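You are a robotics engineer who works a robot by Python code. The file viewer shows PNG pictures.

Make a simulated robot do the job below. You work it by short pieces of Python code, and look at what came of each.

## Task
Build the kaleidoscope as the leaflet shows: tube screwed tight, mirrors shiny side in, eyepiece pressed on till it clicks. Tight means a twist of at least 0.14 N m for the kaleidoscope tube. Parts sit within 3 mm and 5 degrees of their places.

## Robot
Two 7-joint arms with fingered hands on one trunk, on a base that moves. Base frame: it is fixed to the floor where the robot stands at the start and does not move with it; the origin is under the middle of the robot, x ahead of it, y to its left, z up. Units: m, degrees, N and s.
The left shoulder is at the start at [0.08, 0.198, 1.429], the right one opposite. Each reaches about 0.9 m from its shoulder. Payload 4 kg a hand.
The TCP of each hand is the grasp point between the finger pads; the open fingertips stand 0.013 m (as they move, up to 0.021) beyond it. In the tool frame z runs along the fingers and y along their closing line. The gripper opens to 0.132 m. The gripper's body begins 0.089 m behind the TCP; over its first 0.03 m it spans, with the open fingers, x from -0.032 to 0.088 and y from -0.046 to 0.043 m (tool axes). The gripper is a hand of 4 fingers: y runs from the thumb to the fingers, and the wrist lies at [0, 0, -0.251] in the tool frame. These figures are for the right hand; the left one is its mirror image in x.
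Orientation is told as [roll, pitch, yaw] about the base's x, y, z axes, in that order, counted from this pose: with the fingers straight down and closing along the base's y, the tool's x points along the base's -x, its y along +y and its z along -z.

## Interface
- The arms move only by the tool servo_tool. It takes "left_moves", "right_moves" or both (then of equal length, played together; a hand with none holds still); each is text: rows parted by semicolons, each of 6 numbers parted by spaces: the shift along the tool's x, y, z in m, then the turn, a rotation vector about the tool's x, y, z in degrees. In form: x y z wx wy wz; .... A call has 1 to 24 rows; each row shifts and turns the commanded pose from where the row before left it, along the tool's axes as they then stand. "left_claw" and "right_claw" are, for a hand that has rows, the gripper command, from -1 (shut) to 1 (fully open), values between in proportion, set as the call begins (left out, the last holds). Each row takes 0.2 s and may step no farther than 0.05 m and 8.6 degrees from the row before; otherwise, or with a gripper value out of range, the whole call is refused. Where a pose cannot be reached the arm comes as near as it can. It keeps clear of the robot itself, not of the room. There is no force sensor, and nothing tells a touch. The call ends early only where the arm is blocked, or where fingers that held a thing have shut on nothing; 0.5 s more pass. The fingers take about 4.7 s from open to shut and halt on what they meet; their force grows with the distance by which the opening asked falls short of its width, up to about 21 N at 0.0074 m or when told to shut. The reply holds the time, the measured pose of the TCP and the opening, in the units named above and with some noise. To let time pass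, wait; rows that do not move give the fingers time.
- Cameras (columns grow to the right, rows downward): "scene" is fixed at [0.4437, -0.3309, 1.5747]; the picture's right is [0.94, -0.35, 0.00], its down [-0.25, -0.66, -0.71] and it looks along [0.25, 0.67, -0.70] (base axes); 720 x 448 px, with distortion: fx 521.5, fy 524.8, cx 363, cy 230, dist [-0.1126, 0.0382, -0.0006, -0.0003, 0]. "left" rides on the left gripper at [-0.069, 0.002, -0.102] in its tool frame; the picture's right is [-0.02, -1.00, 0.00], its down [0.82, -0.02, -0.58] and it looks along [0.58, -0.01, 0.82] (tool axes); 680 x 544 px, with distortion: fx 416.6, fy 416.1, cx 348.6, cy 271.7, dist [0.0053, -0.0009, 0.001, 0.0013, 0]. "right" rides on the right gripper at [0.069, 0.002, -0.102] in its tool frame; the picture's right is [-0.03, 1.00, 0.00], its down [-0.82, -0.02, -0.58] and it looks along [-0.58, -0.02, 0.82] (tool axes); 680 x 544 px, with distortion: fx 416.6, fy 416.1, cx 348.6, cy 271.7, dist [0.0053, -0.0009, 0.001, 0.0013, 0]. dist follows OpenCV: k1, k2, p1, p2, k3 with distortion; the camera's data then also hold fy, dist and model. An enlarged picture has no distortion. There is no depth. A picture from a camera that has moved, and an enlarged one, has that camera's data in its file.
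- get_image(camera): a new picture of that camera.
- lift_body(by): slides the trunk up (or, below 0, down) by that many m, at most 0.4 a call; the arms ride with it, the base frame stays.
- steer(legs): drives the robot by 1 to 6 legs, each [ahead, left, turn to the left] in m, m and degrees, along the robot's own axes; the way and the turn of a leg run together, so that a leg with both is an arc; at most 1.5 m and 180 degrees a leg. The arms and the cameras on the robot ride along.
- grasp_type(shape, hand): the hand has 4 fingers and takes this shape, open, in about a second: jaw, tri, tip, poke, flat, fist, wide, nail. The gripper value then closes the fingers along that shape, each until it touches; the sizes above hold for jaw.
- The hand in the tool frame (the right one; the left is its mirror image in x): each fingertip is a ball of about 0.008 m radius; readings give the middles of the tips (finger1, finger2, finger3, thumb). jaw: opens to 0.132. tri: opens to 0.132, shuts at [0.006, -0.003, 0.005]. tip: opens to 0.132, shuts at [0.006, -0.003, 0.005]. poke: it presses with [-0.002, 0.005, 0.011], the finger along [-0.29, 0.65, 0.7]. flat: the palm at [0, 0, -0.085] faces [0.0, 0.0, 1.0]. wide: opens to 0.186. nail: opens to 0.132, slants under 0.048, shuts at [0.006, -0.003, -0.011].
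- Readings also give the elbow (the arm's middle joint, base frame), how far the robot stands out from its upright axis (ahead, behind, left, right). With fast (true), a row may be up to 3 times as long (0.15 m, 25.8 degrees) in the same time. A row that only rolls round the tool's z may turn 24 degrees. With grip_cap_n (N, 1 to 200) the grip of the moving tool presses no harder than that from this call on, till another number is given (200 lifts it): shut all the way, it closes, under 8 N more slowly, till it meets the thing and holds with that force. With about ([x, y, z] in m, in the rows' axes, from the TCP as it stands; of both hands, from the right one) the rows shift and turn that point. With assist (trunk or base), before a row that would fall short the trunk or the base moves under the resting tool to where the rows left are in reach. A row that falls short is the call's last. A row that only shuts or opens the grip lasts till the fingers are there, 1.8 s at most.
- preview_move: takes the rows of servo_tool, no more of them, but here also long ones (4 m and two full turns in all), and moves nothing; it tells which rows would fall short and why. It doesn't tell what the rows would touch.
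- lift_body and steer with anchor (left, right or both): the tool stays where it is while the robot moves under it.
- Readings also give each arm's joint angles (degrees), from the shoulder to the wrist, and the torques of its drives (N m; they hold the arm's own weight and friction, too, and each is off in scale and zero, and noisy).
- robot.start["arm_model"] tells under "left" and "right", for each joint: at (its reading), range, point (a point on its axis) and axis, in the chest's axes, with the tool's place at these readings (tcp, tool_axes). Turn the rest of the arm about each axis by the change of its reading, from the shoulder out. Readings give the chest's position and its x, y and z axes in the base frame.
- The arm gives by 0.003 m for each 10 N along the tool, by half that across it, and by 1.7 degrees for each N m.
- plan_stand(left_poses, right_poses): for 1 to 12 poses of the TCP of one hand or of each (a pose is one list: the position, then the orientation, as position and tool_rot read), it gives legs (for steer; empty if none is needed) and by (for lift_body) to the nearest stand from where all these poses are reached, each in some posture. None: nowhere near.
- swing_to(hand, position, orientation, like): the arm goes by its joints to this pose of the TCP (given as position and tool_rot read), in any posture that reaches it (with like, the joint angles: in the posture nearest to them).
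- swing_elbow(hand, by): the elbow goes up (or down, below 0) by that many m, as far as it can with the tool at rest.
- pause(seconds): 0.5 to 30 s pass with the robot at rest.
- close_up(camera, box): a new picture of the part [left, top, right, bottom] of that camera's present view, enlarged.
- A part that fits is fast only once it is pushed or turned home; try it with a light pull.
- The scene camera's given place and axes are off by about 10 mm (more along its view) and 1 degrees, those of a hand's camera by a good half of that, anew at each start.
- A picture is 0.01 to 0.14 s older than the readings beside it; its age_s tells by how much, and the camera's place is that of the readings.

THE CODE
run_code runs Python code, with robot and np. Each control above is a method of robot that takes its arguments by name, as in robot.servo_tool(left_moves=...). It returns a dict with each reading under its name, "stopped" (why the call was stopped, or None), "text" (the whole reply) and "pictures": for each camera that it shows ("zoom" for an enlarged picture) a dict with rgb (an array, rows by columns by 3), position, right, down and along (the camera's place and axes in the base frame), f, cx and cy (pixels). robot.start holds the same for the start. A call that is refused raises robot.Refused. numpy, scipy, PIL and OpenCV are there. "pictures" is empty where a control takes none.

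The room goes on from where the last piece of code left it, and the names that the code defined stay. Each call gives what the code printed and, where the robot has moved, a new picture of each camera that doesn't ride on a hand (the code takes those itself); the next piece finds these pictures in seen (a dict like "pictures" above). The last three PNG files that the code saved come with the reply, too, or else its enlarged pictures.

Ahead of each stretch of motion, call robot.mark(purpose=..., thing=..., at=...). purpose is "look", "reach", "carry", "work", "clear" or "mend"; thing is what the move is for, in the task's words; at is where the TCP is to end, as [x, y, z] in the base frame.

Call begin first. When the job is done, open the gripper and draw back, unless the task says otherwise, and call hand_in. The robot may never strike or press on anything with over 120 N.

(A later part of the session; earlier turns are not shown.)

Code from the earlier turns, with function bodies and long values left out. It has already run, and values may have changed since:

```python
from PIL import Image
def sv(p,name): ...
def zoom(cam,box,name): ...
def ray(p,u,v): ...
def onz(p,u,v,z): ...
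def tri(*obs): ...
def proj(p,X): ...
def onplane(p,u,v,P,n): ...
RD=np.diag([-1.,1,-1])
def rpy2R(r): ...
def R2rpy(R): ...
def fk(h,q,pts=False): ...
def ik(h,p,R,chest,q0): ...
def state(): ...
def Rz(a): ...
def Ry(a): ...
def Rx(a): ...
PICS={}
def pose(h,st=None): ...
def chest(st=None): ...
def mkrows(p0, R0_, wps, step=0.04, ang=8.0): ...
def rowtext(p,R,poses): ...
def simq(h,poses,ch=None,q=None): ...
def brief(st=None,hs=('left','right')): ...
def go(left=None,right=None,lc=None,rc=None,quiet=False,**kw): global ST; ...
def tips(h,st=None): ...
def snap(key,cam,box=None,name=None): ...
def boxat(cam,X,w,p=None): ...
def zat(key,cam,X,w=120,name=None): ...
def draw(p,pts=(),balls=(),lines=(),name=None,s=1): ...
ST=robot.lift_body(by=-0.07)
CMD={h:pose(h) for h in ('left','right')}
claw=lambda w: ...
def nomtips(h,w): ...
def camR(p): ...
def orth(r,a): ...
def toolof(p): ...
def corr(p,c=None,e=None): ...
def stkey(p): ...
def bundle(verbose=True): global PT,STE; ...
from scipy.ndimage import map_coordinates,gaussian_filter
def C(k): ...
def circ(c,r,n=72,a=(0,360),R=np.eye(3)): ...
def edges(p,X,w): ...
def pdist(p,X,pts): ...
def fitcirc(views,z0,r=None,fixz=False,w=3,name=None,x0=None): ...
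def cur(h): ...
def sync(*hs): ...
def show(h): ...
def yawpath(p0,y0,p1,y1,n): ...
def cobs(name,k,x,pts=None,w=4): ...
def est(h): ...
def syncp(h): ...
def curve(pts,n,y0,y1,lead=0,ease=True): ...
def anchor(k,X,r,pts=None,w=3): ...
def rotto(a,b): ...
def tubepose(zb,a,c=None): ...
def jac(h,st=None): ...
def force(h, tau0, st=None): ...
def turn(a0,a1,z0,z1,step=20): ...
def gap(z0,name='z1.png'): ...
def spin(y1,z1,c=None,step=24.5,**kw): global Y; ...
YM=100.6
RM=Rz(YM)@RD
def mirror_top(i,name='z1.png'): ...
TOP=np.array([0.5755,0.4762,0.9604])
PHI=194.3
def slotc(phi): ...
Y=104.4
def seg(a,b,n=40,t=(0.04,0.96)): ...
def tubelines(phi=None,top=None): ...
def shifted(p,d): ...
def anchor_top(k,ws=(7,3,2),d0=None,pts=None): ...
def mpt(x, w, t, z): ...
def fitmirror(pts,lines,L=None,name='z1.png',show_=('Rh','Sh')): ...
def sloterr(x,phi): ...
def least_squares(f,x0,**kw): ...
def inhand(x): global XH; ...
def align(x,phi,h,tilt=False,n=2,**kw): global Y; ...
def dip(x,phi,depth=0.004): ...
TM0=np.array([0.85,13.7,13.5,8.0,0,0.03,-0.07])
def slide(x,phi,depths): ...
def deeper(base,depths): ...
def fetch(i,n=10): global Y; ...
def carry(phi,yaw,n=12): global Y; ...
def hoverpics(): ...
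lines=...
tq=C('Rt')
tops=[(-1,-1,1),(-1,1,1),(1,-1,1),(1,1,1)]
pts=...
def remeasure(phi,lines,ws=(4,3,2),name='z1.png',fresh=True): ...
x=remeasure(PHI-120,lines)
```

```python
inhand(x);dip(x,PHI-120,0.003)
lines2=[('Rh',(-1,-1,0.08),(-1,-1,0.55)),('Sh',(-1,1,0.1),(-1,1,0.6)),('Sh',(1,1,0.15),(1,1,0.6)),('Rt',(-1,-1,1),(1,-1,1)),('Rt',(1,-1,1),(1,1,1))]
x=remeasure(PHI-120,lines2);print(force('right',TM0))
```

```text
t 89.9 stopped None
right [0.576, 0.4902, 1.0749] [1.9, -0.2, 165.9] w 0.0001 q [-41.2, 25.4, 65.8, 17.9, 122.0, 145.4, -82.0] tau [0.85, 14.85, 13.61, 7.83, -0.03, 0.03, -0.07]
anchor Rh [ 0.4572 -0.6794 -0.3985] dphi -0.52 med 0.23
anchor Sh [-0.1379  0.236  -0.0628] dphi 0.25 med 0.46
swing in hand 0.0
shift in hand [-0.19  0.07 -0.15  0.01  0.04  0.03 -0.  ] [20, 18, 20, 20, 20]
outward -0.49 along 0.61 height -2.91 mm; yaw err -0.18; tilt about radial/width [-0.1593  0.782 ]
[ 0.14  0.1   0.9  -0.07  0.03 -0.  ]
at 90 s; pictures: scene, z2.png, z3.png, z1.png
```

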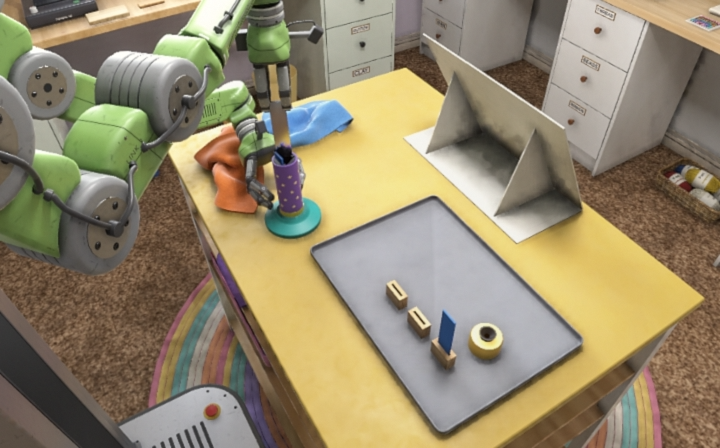

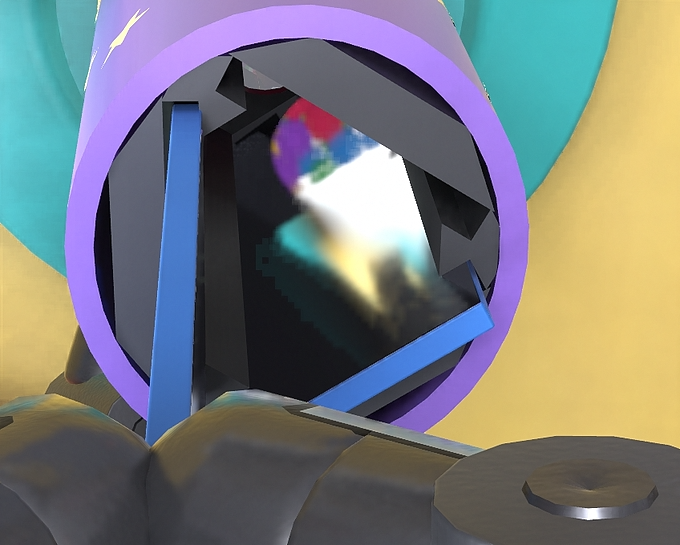

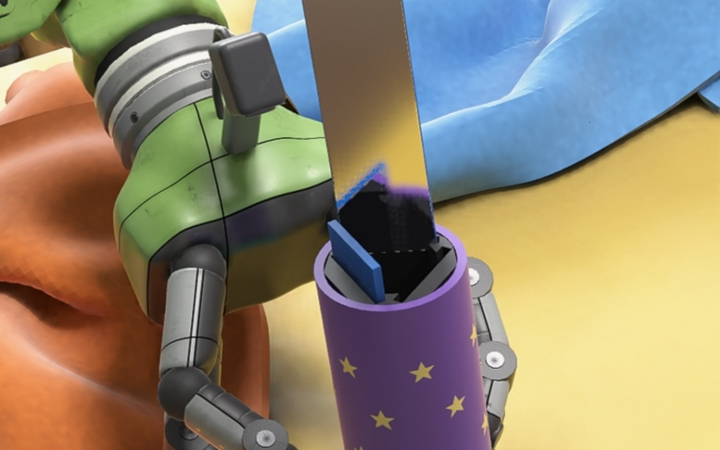

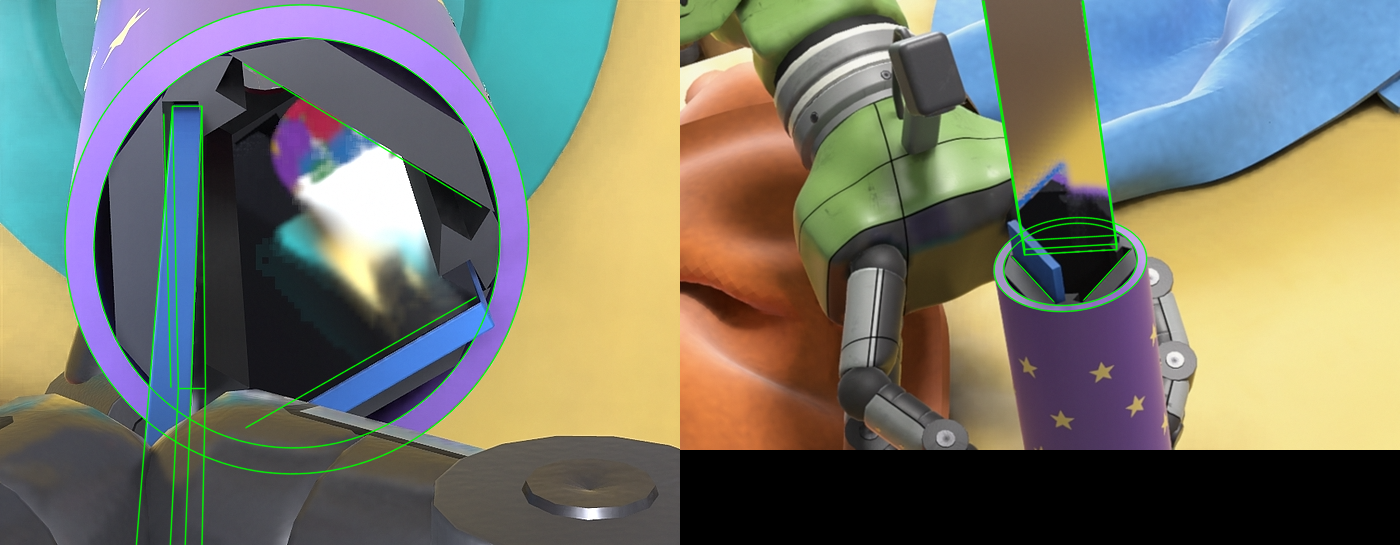

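```python
base,F=slide(x,PHI-120,(0.008,0.018,0.03))
if np.linalg.norm(F[:3])<2.5:
    F=deeper(base,(0.045,0.063,0.078,0.0895))
    if abs(F[2])<2.5:
        robot.mark(purpose='clear',thing='mirror',at=[float(v) for v in CMD['right'][0]+[0,0,0.02]])
        go(right=[CMD['right']],rc=claw(0.018))
show('right');zat('Rh','right',TOP+[0,0,0.01],300,'z2.png');zat('Sh','scene',TOP+[0.005,0,0.02],120,'z3.png');
```

```text
t 91.1 stopped None
right [0.578, 0.4886, 1.0459] [1.0, -0.5, 165.8] w 0.0001 q [-40.8, 22.2, 62.9, 22.7, 125.7, 141.4, -78.9] tau [1.13, 15.26, 13.75, 7.67, 0.06, -0.04, -0.05]
[ 0.96  1.07  0.55 -0.03  0.13 -0.02]
t 92.2 stopped None
right [0.5778, 0.4885, 0.9869] [1.0, -0.5, 165.9] w 0.0001 q [-40.9, 20.1, 54.5, 28.6, 132.1, 132.5, -72.6] tau [0.48, 14.18, 13.82, 7.96, 0.23, 0.1, -0.02]
[-0.17  1.24  0.05 -0.    0.03 -0.05]
t 93.5 stopped None
right [0.5781, 0.4882, 0.9868] [0.9, -0.5, 165.8] w 0.0188 q [-40.8, 20.0, 54.5, 28.7, 132.1, 132.5, -72.6] tau [0.82, 14.69, 13.74, 7.78, -0.01, 0.01, -0.08]
right cam-derived [0.5787 0.4878 0.9876] [  0.89  -0.6  165.87] cmd [0.5787 0.49   0.986 ] [  1.17  -0.31 165.93]
at 94 s; pictures: scene, z2.png, z3.png
```

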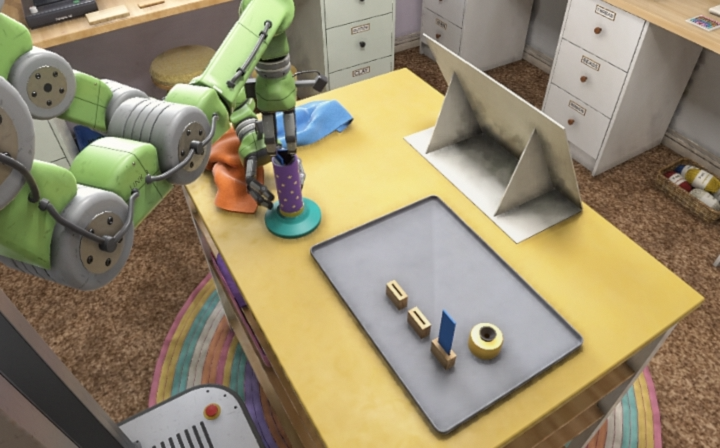

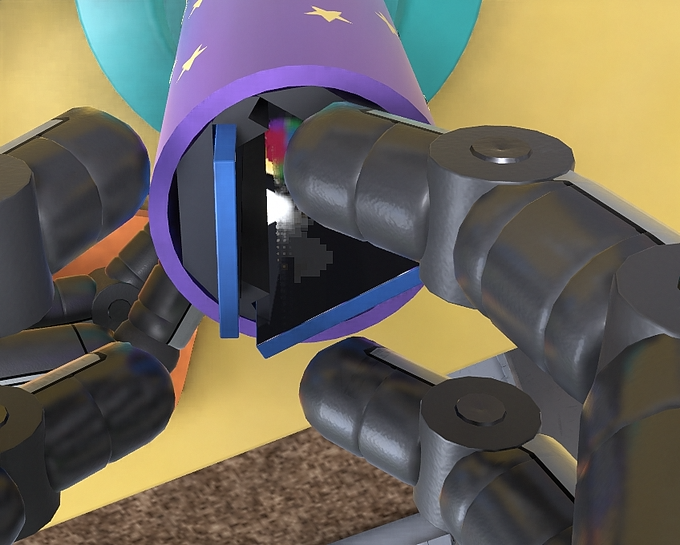

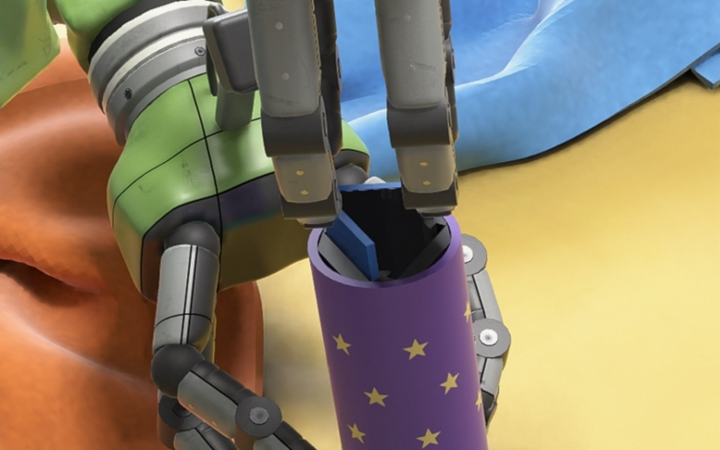

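```python
fetch(3,14)
```

```text
t 97.4 stopped None
right [0.721, 0.0656, 0.9211] [0.1, -0.1, 100.9] w 0.0187 q [11.7, 0.4, 59.1, 41.5, 134.2, 127.9, -57.3] tau [0.7, 11.83, 13.42, 8.07, 0.08, -0.05, -0.05]
right cam-derived [0.7211 0.0649 0.9207] [  0.2   -0.19 100.8 ] cmd [0.7223 0.0647 0.9208] [  0.    0.  100.6]
[[334.0, 27.0], [376.0, 26.0], [394.0, 365.0], [357.0, 365.0]]
at 97 s; pictures: scene, z1.png, z2.png, z3.png
```

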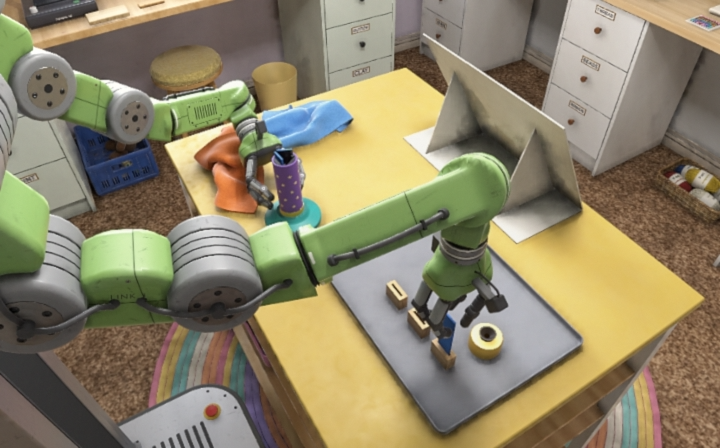

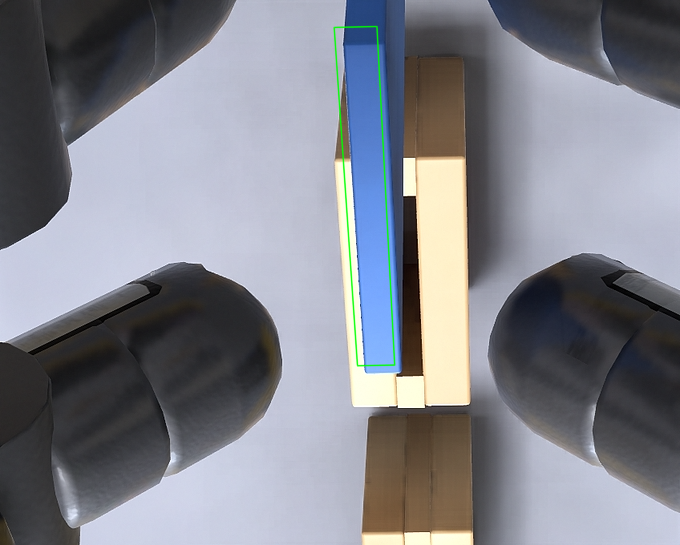

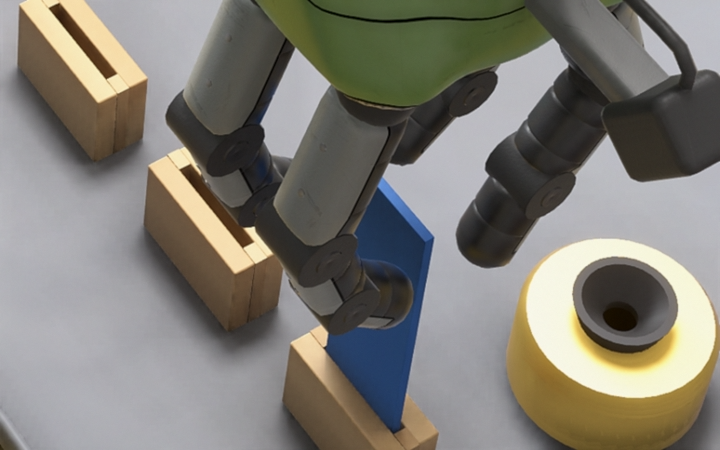

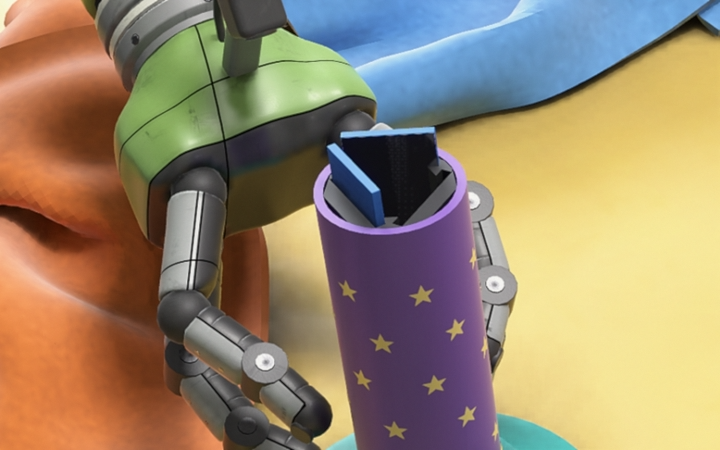

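```python
q=C('Rm');tp,tR=toolof(PICS['Rm'])
A=np.array([onz(q,*c,0.9238) for c in [(343,45),(385,44),(365,374),(402,373)]]);d=A.mean(0)-tp;print(d,np.linalg.norm(A[0]-A[2]))
p1=CMD['right'][0]+[d[0],d[1],0.0005]
go(right=[(p1,RM)]*4,rc=-1,grip_cap_n=8);ft=np.array(ST['right_fingertips']);print(ft)
if (ft[:2,1].mean()-ft[2:,1].mean())<0.0155:
    carry(PHI+120,224.3,16);hoverpics()
else: snap('R18f','right',[215,130,465,330],'z1.png')
```

```text
[-0.0005 -0.0003  0.0031] 0.029656606413275926
t 99.3 stopped None
right [0.7211, 0.0656, 0.9212] [0.1, -0.1, 100.9] w 0.0001 q [11.7, 0.3, 59.1, 41.6, 134.2, 127.9, -57.3] tau [0.64, 11.34, 13.56, 7.91, 0.0, 0.09, -0.08]
[[ 0.0179  0.0068  0.0041]
 [-0.0183  0.0035  0.0039]
 [-0.0182 -0.0056  0.0039]
 [ 0.0192 -0.0071  0.0052]]
right hand would fall short: row 11 (row 11: joint 3, 6 at its end (1 is at the shoulder); short by 0.033 m and 6.0 degrees; another posture of the arm reaches the last pose; with assist the robot looks for a place from which the rows are in reach)
right hand would fall short: row 11 (row 11: joint 3, 6 at its end (1 is at the shoulder); short by 0.033 m and 6.0 degrees; another posture of the arm reaches the last pose; with assist the robot looks for a place from which the rows are in reach)
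right fingertips at the last pose, as now bent (base frame): [[0.602, 0.477, 1.088], [0.574, 0.454, 1.088], [0.567, 0.461, 1.089], [0.593, 0.487, 1.087]]
anchor Rh [-13.2483  25.7381   0.    ] dphi 0.0 med 0.0
anchor Sh [-0.1628  0.3392 -0.0589] dphi 0.15 med 0.48
at 99 s; pictures: scene, z1.png, z2.png, z3.png
```

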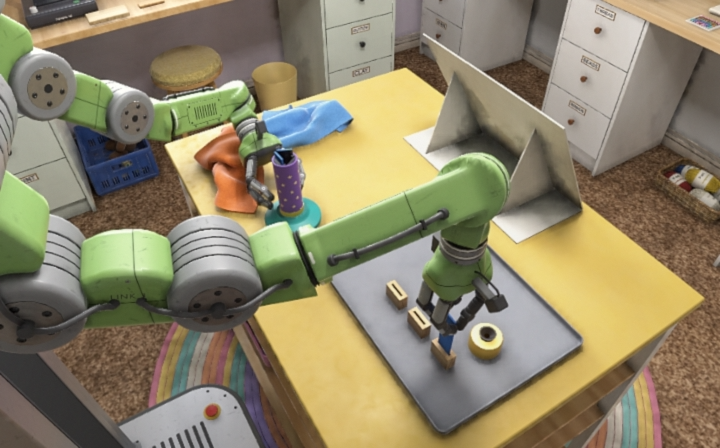

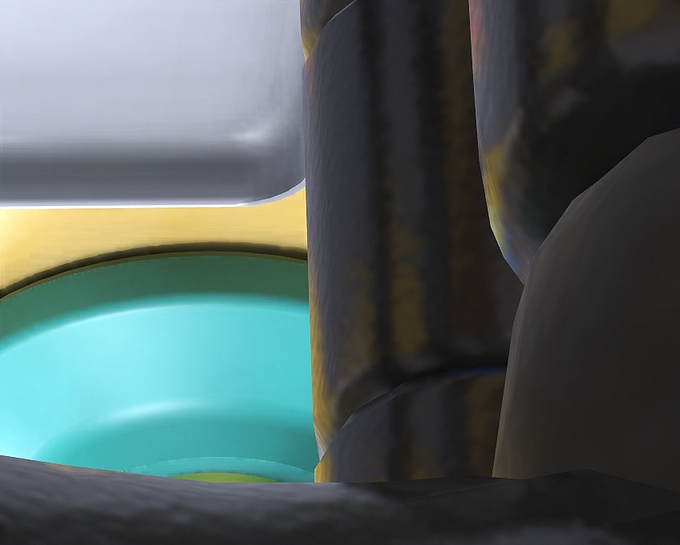

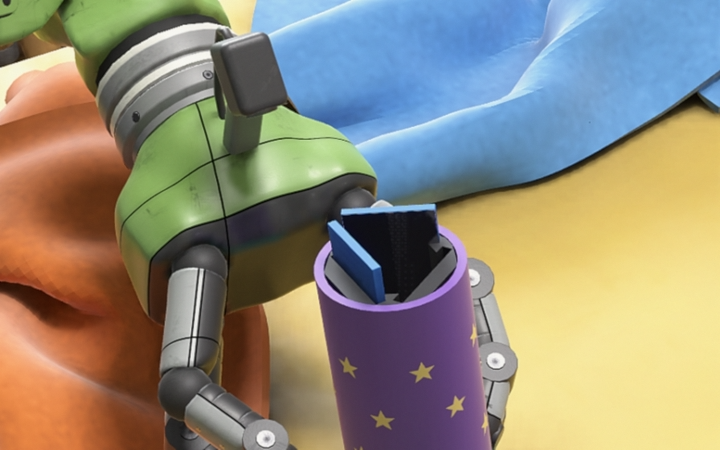

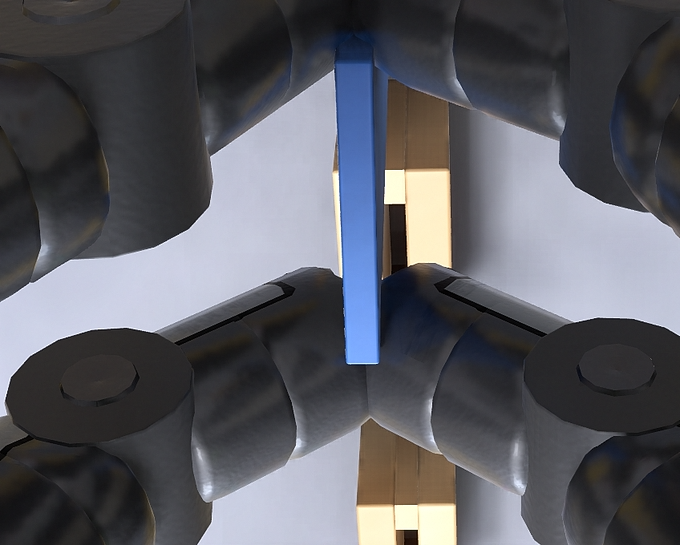

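```python
STE.pop(stkey(PICS['Rh']),None)
p0=CMD['right'][0];tg=slotc(PHI+120)+[0.0005,0.002,0.1215];yaw=224.3
pr=[(p0+[0,0,z],RM) for z in (0.008,0.022,0.042)]+curve([p0+[0,0,0.042],p0+[0.008,0.03,0.08],[0.715,0.28,1.07],[0.64,0.42,1.097],tg+[0.003,-0.003,0.014]],16,YM,yaw)+[(tg+[0,0,0.009],Rz(yaw)@RD)]
t=robot.preview_move(right_moves=rowtext(*CMD['right'],pr))['text'];print(t.split('\n')[0])
if 'every row' in t: go(right=pr);Y=yaw;show('right');hoverpics()
```

```text
every row is in reach
t 103.7 stopped None
right [0.5837, 0.4693, 1.0927] [0.0, 0.0, -135.5] w 0.0001 q [-38.8, 20.7, 77.2, 12.3, 123.9, 143.9, -141.4] tau [1.01, 13.93, 13.4, 8.09, 0.12, -0.03, -0.03]
right cam-derived [0.585  0.4678 1.0935] [  -0.07   -0.   -135.57] cmd [0.5843 0.4697 1.0909] [   0.     0.  -135.7]
anchor Rh [-0.2753  0.5914 -0.8062] dphi 0.01 med 0.29
anchor Sh [-0.2047  0.3437 -0.0648] dphi 0.18 med 0.44
at 104 s; pictures: scene, z1.png, z2.png, z3.png
```

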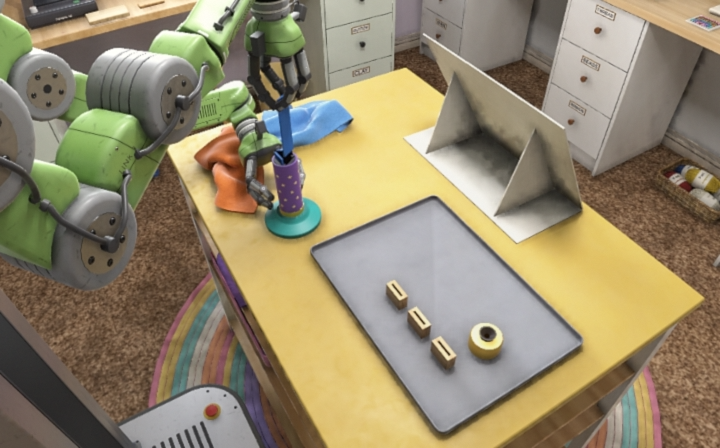

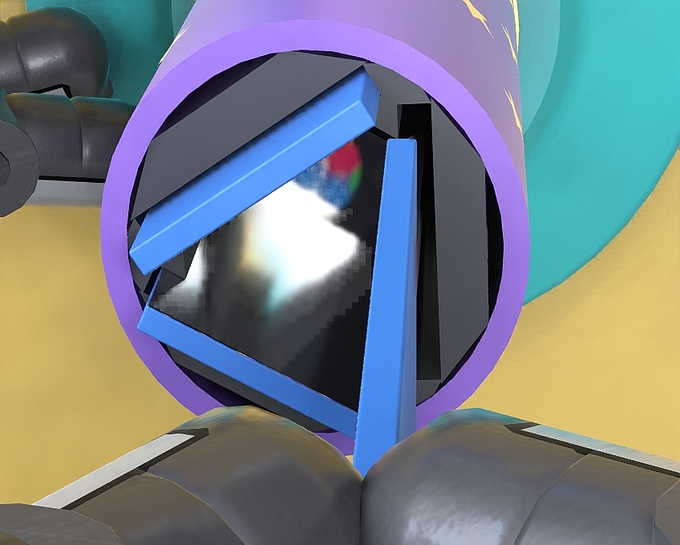

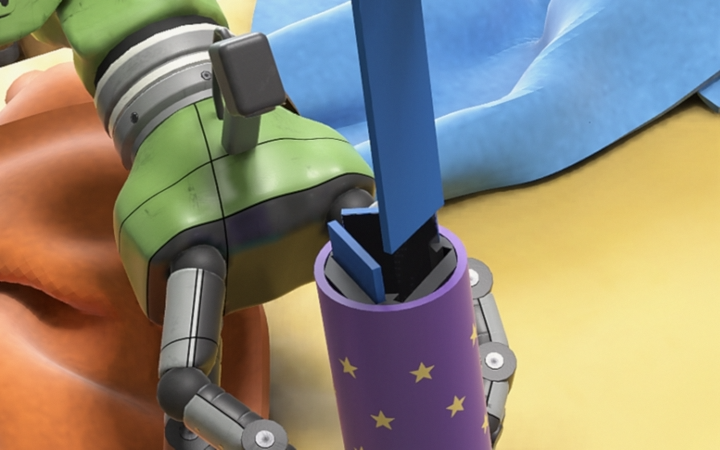

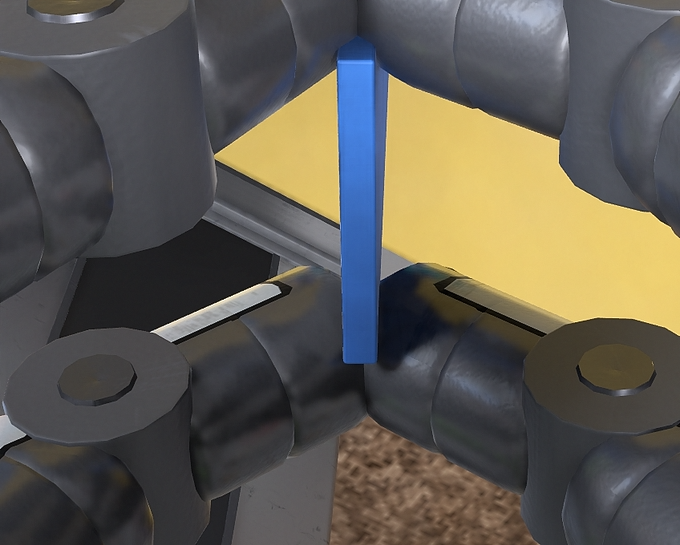

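```python
pts=[('Rh',(-1,-1,0),(387,139)),('Rh',(-1,1,0),(417,139)),('Sh',(-1,1,0),(443,204)),('Sh',(1,1,0),(391,254)),('Sh',(1,-1,0),(384,250)),('Rt',(-1,-1,1),(336,62)),('Rt',(-1,1,1),(375,61)),('Rt',(1,-1,1),(343,363)),('Rt',(1,1,1),(377,363))]
lines=[('Rh',(-1,-1,0),(-1,-1,0.4)),('Sh',(-1,1,0.02),(-1,1,0.5)),('Sh',(1,-1,0.15),(1,-1,0.7)),('Sh',(-1,1,0),(1,1,0)),('Rt',(-1,-1,1),(1,-1,1)),('Rh',(-1,-1,0),(-1,1,0)),('Rh',(-1,1,0),(0.9,1,0)),('Rt',(1,-1,1),(1,1,1))]
x=fitmirror(pts,lines,L=0.1198);dy=sloterr(x,PHI+120)
if np.linalg.norm((x[:3]-slotc(PHI+120))[:2])<0.003:
    inhand(x);align(x,PHI+120,0.0015,tilt=True,n=3);x=remeasure(PHI+120,lines)
```

```text
mirror [  0.5835   0.4694   0.9773  -0.0542   1.0375 222.0124   0.1198] res [ 0.  -0.7 -0.8 -0.4  0.8  0.2  0.3  0.4 -0.6  1.6  0.1 -2.8 -0.6 -1.4 -0.   0.2 -0.5  0.6] [20, 20, 20, 19, 20, 20, 19, 20]
outward -1.38 along 1.01 height 16.86 mm; yaw err -2.29; tilt about radial/width [-0.7804  0.6858]
t 104.9 stopped None
right [0.5818, 0.4655, 1.0768] [0.6, 0.6, -133.5] w 0.0001 q [-39.2, 17.1, 77.8, 14.6, 125.0, 141.4, -141.4] tau [0.51, 14.14, 13.24, 7.9, -0.04, -0.02, -0.04]
anchor Rh [-1.0051 -0.303  -0.3725] dphi 0.39 med 0.42
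anchor Sh [-0.1905  0.3495 -0.0529] dphi 0.25 med 0.45
swing in hand -0.48
shift in hand [ 0.17  0.02  0.02 -0.05 -0.03  0.31  0.  ] [17, 0, 6, 19, 18, 4, 20, 20]
outward -0.86 along -1.53 height 1.00 mm; yaw err 0.26; tilt about radial/width [-0.1261  0.3841]
at 105 s; pictures: scene, z2.png, z3.png, z1.png
```

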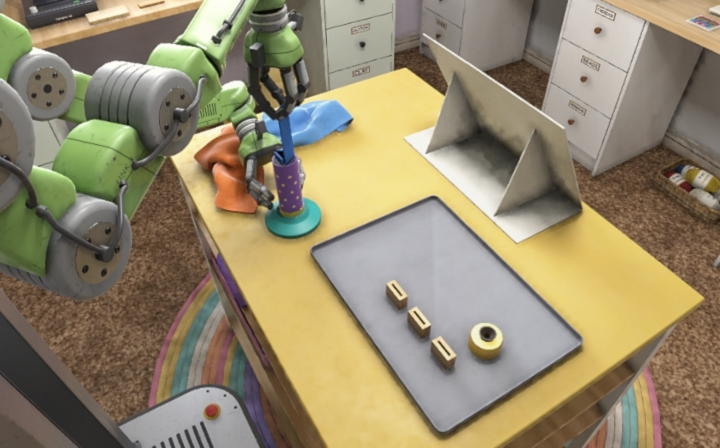

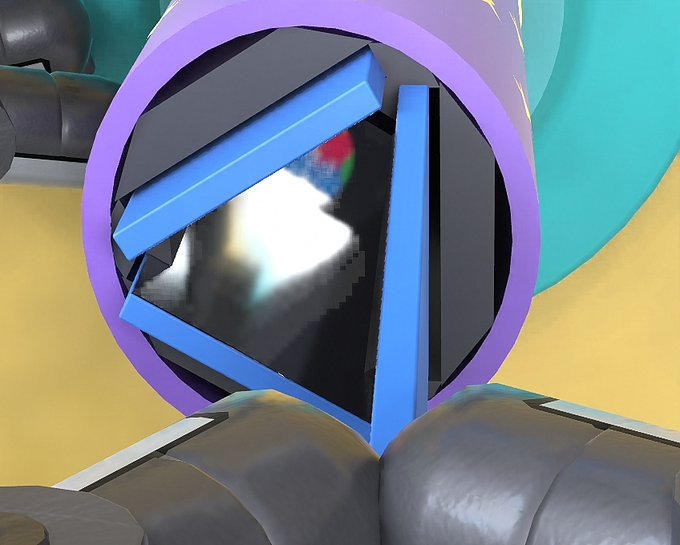

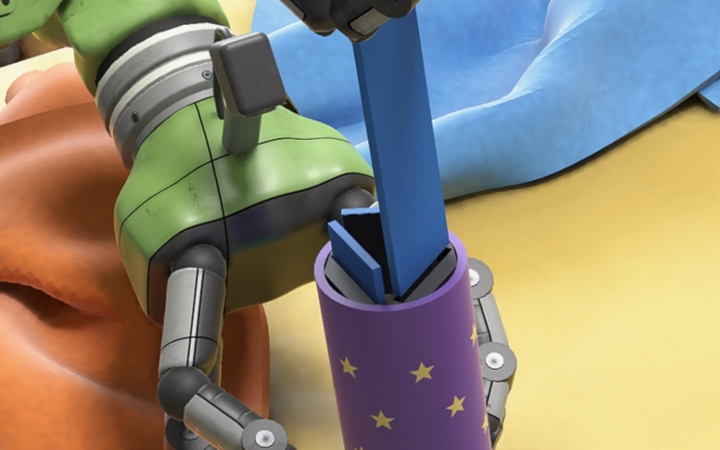

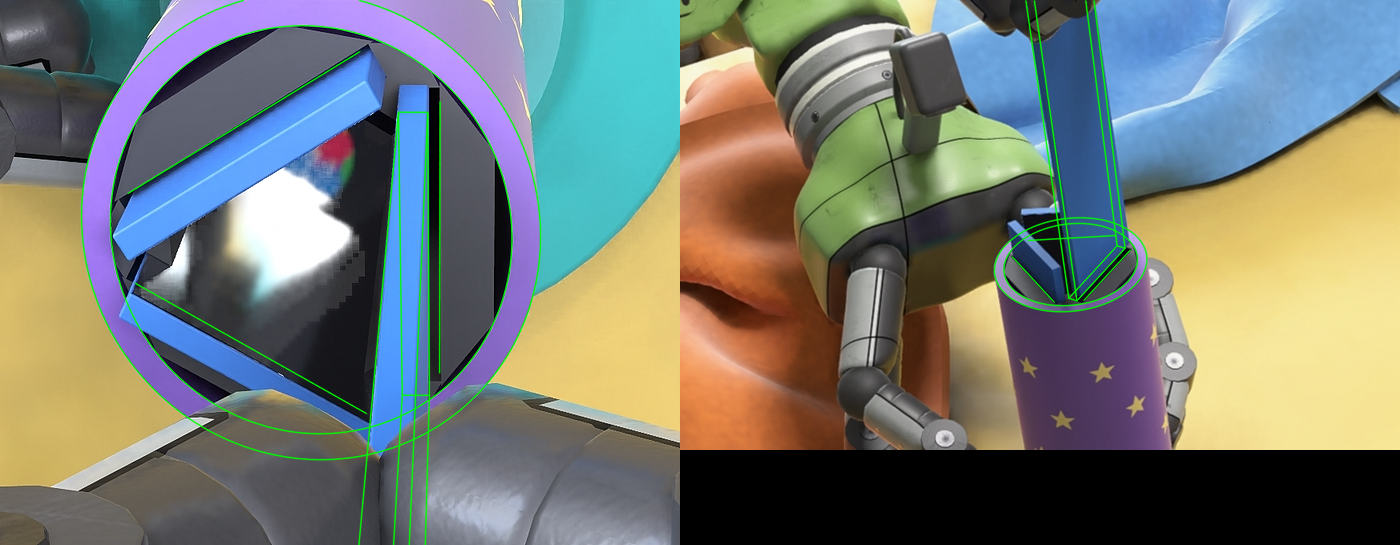

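```python
tq=C('Rt');draw(tq,pts=[mpt(x,*m) for m in tops],name='z2.png');print([proj(tq,mpt(x,*m))[0].round(0) for m in tops])
pts=[('Rh',(-1,-1,0),(399,85.5)),('Rh',(-1,1,0),(428,85.5)),('Sh',(-1,1,0),(449,245)),('Sh',(1,1,0),(400,297)),('Sh',(1,-1,0),(393,295))]+[('Rt',m,proj(tq,mpt(x,*m))[0]) for m in tops]
x=fitmirror(pts,lines,L=0.1198);dy=sloterr(x,PHI+120)
```

```text
[array([336.,  54.]), array([374.,  54.]), array([344., 359.]), array([378., 359.])]
mirror [  0.584    0.4691   0.9614   1.1618  -0.6802 224.2746   0.1198] res [-0.1 -0.6  0.4 -0.4  0.1 -2.6  1.  -0.5 -0.1 -1.   0.8  5.2  0.8  5.4 -0.6 -0.4 -0.8 -0.2] [20, 20, 20, 20, 20, 20, 20, 20]
outward -0.80 along 1.15 height 0.96 mm; yaw err -0.03; tilt about radial/width [1.2983 0.3564]
at 105 s; pictures: z2.png, z1.png
```

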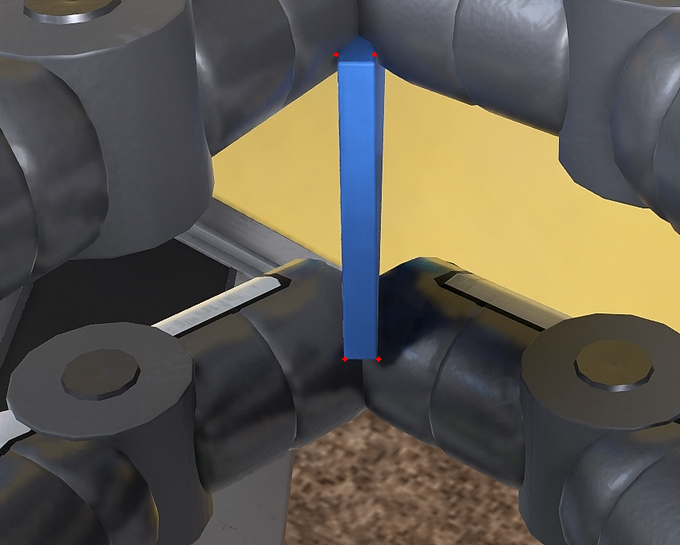

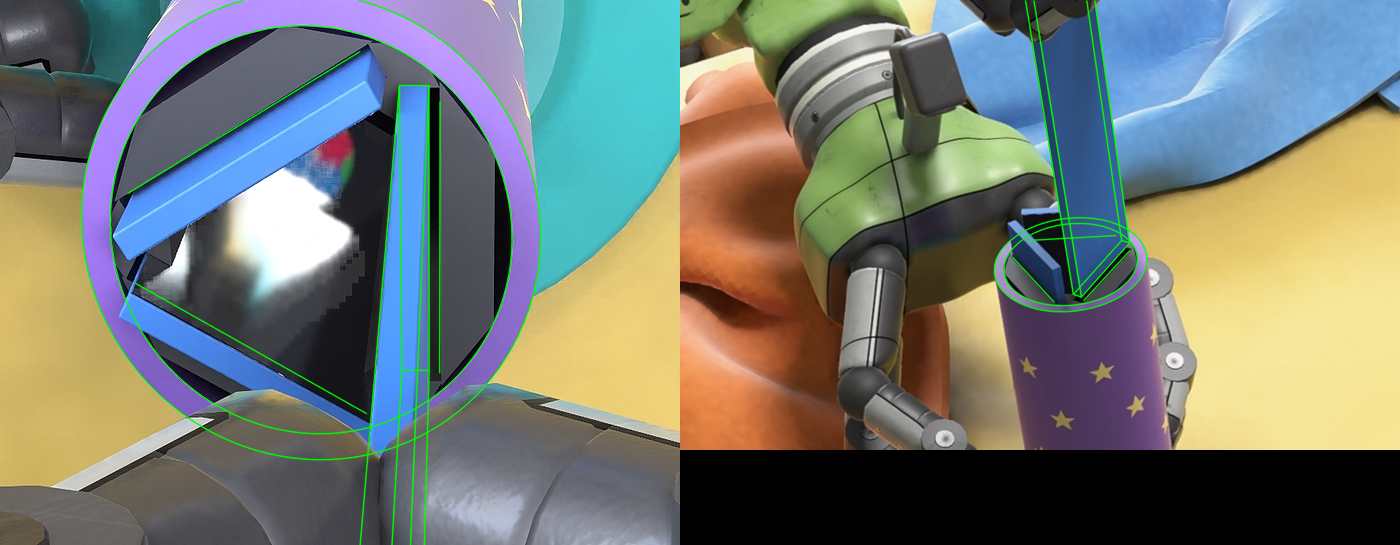

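```python
pts=pts[:5]+[('Rt',m,uv) for m,uv in zip(tops,[(338,62),(377,61),(344,359),(378,359)])]
x=fitmirror(pts,lines,L=0.1198);dy=sloterr(x,PHI+120)
inhand(x);align(x,PHI+120,0.001,n=2);x=remeasure(PHI+120,lines,ws=(6,3,2))
```

```text
mirror [  0.584    0.4691   0.9611   1.2581  -0.7361 224.1296   0.1198] res [-0.  -0.8  0.4 -0.5  0.2 -2.1  0.8  0.1 -0.3 -0.4 -0.6 -1.  -1.2  0.4 -0.1 -0.3 -0.8 -0.1] [20, 20, 20, 20, 19, 20, 20, 20]
outward -0.84 along 1.12 height 0.74 mm; yaw err -0.17; tilt about radial/width [1.4055 0.3864]
t 105.8 stopped None
right [0.5817, 0.4657, 1.078] [0.7, 0.6, -133.1] w 0.0002 q [-39.2, 16.6, 78.3, 14.7, 125.0, 141.3, -141.8] tau [0.9, 14.14, 13.5, 8.04, 0.09, -0.04, -0.09]
anchor Rh [-0.3446  0.599  -1.0002] dphi 0.02 med 0.28
anchor Sh [-0.1794  0.3151 -0.0533] dphi -0.43 med 0.34
swing in hand -0.24
shift in hand [-0.13 -0.11  0.   -0.04  0.06  0.29  0.  ] [20, 20, 20, 19, 20, 0, 20, 20]
outward -0.57 along 0.16 height 0.78 mm; yaw err 0.31; tilt about radial/width [1.4655 0.5703]
at 106 s; pictures: scene, z2.png, z3.png, z1.png
```

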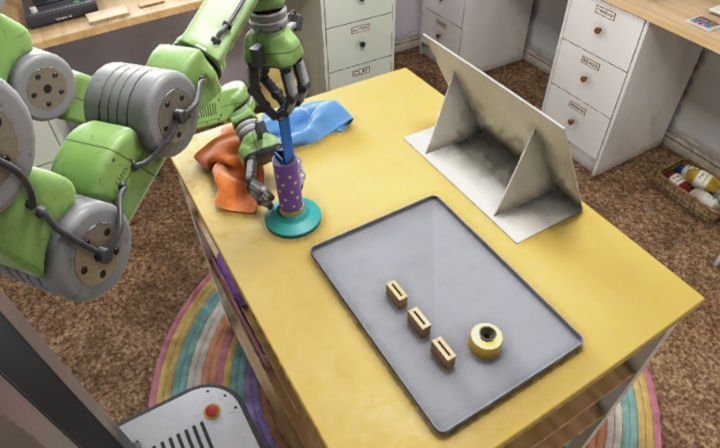

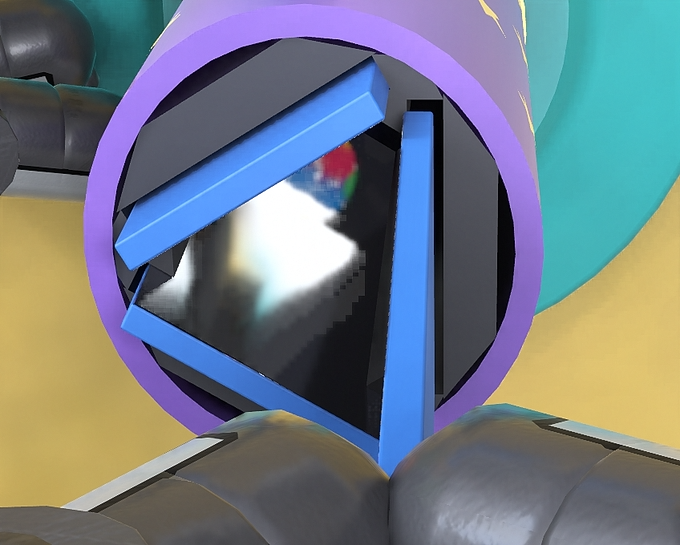

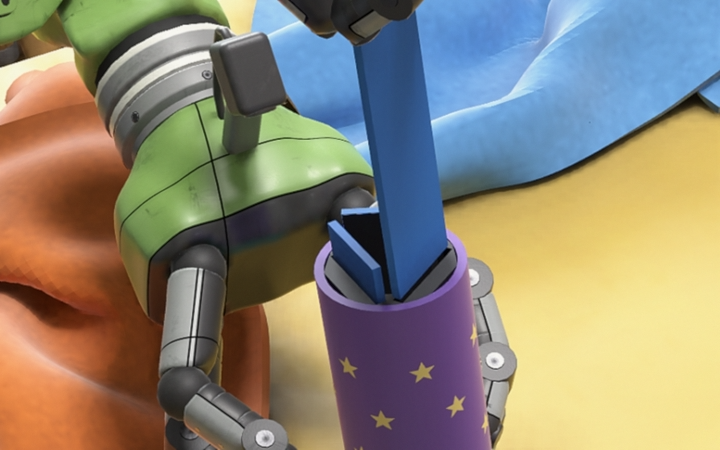

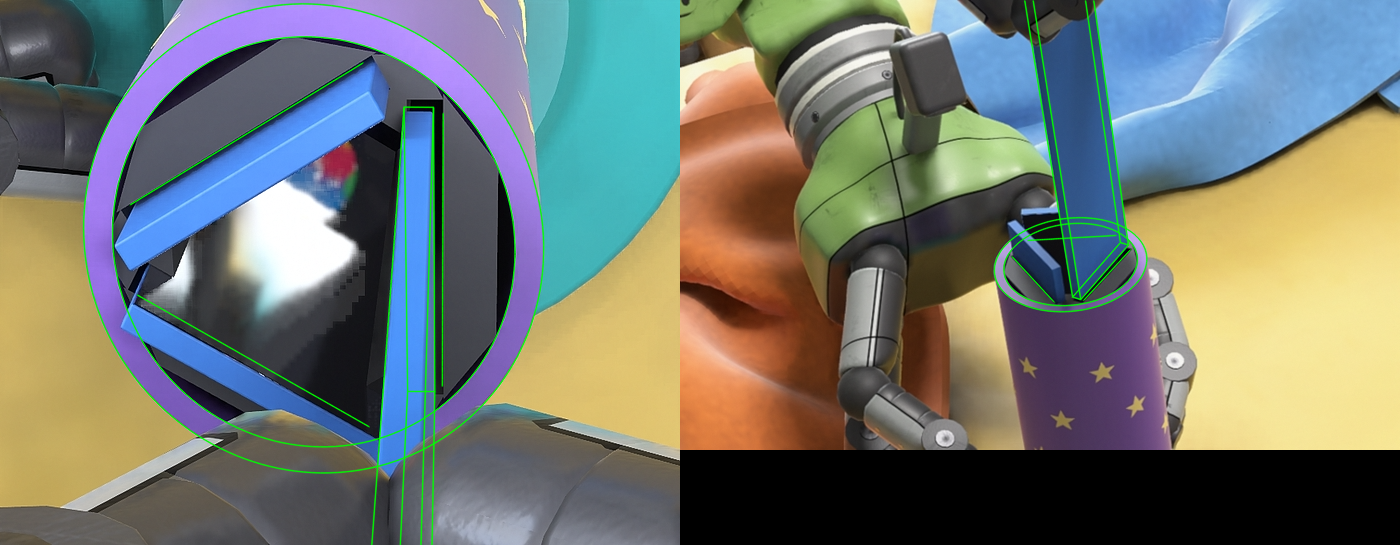

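```python
inhand(x);x2=x.copy();x2[:3]=slotc(PHI+120)+Rz(PHI+120)@[-0.0007,-0.00015,0.0008]
p,R=CMD['right'];d=slotc(PHI+120)-x2[:3];a=p+d*[1,1,0];go(right=[(a,R),(a,R),(p+d+[0,0,-0.001],R),(p+d+[0,0,-0.003],R)])
lines2=[('Rh',(-1,-1,0.08),(-1,-1,0.4)),('Sh',(-1,1,0.1),(-1,1,0.5)),('Sh',(1,-1,0.2),(1,-1,0.7)),('Rt',(-1,-1,1),(1,-1,1)),('Rt',(1,-1,1),(1,1,1)),('Rt',(-1,-1,1),(-1,1,1))]
x=remeasure(PHI+120,lines2,ws=(6,3,2));print(force('right',TM0))
```

```text
t 107.1 stopped None
right [0.5819, 0.4644, 1.0734] [0.7, 0.6, -133.0] w 0.0002 q [-39.1, 16.4, 77.8, 15.1, 125.4, 140.8, -141.5] tau [0.59, 13.46, 13.34, 8.12, 0.07, -0.08, -0.03]
anchor Rh [ 0.4855  0.6762 -0.0879] dphi 0.12 med 0.31
anchor Sh [-0.1755  0.3576 -0.0518] dphi 0.24 med 0.46
swing in hand 0.0
shift in hand [-0.44 -0.38 -0.07 -0.19  0.21  0.07 -0.  ] [20, 20, 20, 20, 20, 20]
outward -0.01 along 0.24 height -2.79 mm; yaw err 0.50; tilt about radial/width [1.0207 0.549 ]
[ 0.58  1.39 -0.95  0.   -0.03 -0.04]
at 107 s; pictures: scene, z2.png, z3.png, z1.png
```

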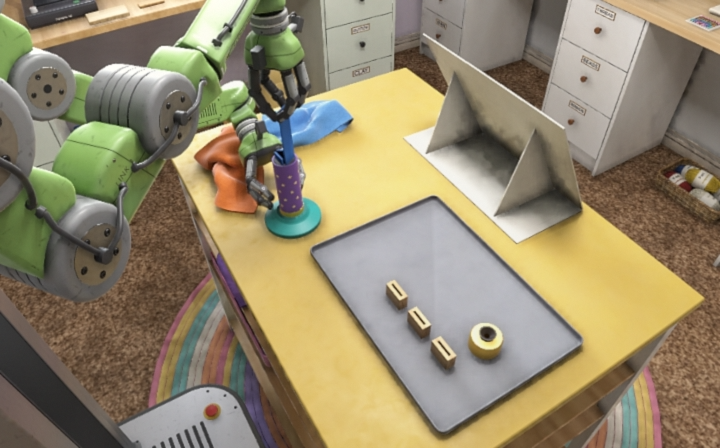

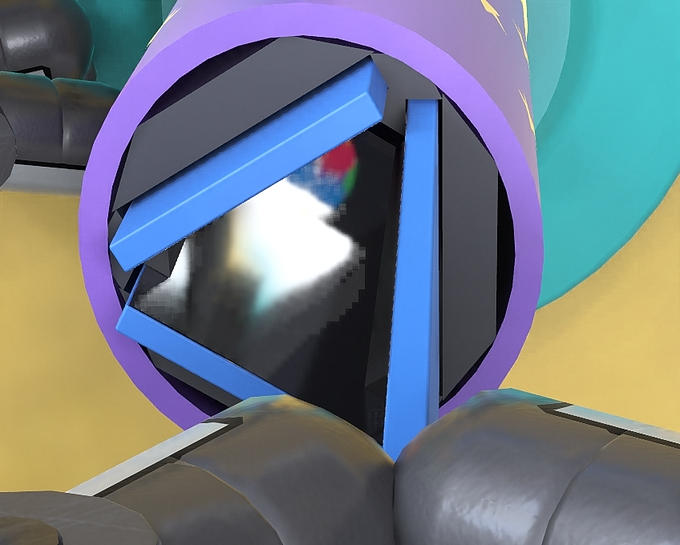

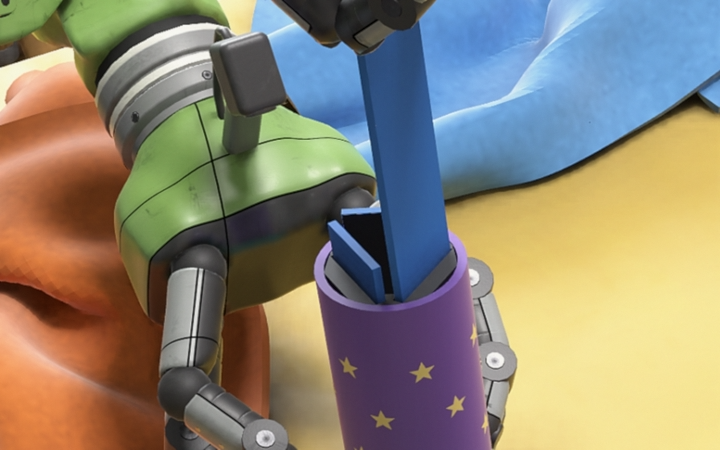

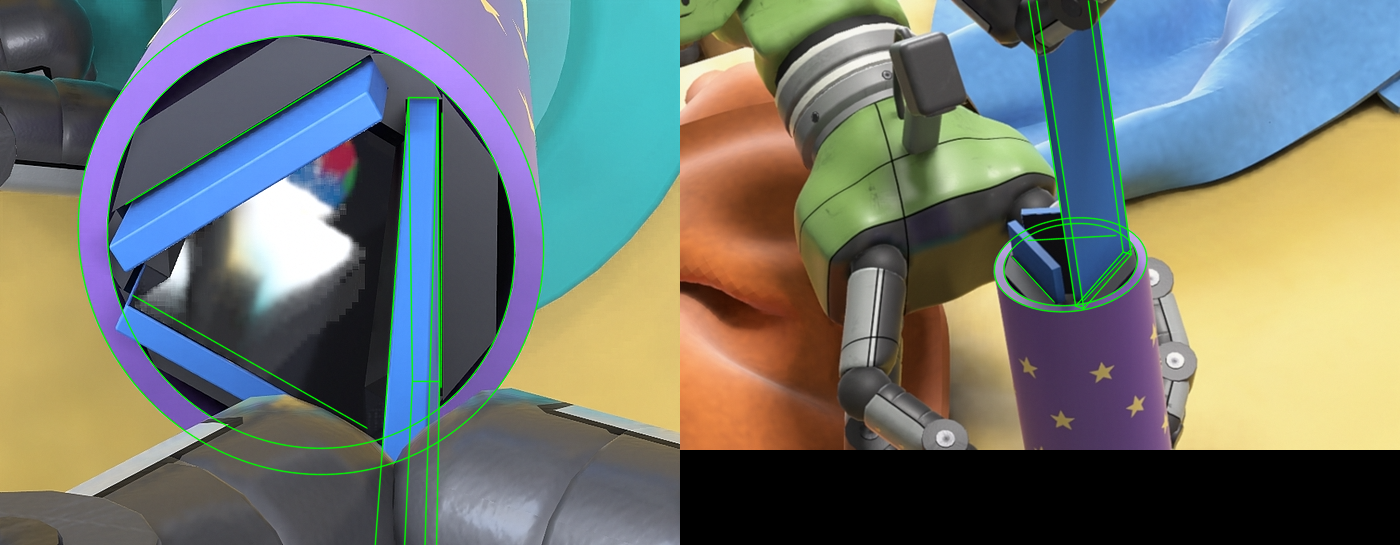

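```python
base,F=slide(x,PHI+120,(0.008,0.018,0.03))
if np.linalg.norm(F[:3])<2.8:
    F=deeper(base,(0.045,0.063,0.078,0.089))
    if abs(F[2])<2.8:
        robot.mark(purpose='clear',thing='mirror',at=[float(v) for v in CMD['right'][0]+[0,0,0.02]])
        go(right=[CMD['right']],rc=claw(0.018))
show('right');zat('Rh','right',TOP+[0,0,0.01],300,'z2.png');zat('Sh','scene',TOP+[0.005,0,0.02],120,'z3.png');zat('Se','scene',PT['et'],120,'z1.png');
```

```text
t 108.1 stopped None
right [0.5832, 0.4675, 1.0463] [1.0, -0.2, -133.2] w 0.0002 q [-39.5, 16.2, 73.2, 17.2, 127.5, 137.3, -138.7] tau [0.72, 13.53, 13.95, 8.17, 0.06, -0.09, -0.03]
[ 0.52  1.08 -0.35  0.03 -0.03 -0.04]
t 109.4 stopped None
right [0.5841, 0.4673, 0.9859] [1.0, -0.3, -133.2] w 0.0006 q [-39.5, 13.9, 65.3, 22.5, 133.5, 128.6, -132.7] tau [1.29, 13.63, 13.41, 8.01, 0.02, -0.24, -0.06]
[ 1.44  1.14 -1.28  0.07  0.07 -0.01]
t 110.9 stopped None
right [0.5844, 0.4673, 0.9857] [1.0, -0.2, -133.1] w 0.0205 q [-39.5, 13.8, 65.2, 22.5, 133.5, 128.5, -132.7] tau [0.75, 13.54, 13.97, 7.95, -0.03, 0.03, -0.08]
right cam-derived [0.5847 0.4661 0.9857] [   1.15   -0.17 -132.95] cmd [0.5833 0.4682 0.9858] [   1.19   -0.26 -133.23]
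at 111 s; pictures: scene, z2.png, z3.png, z1.png
```

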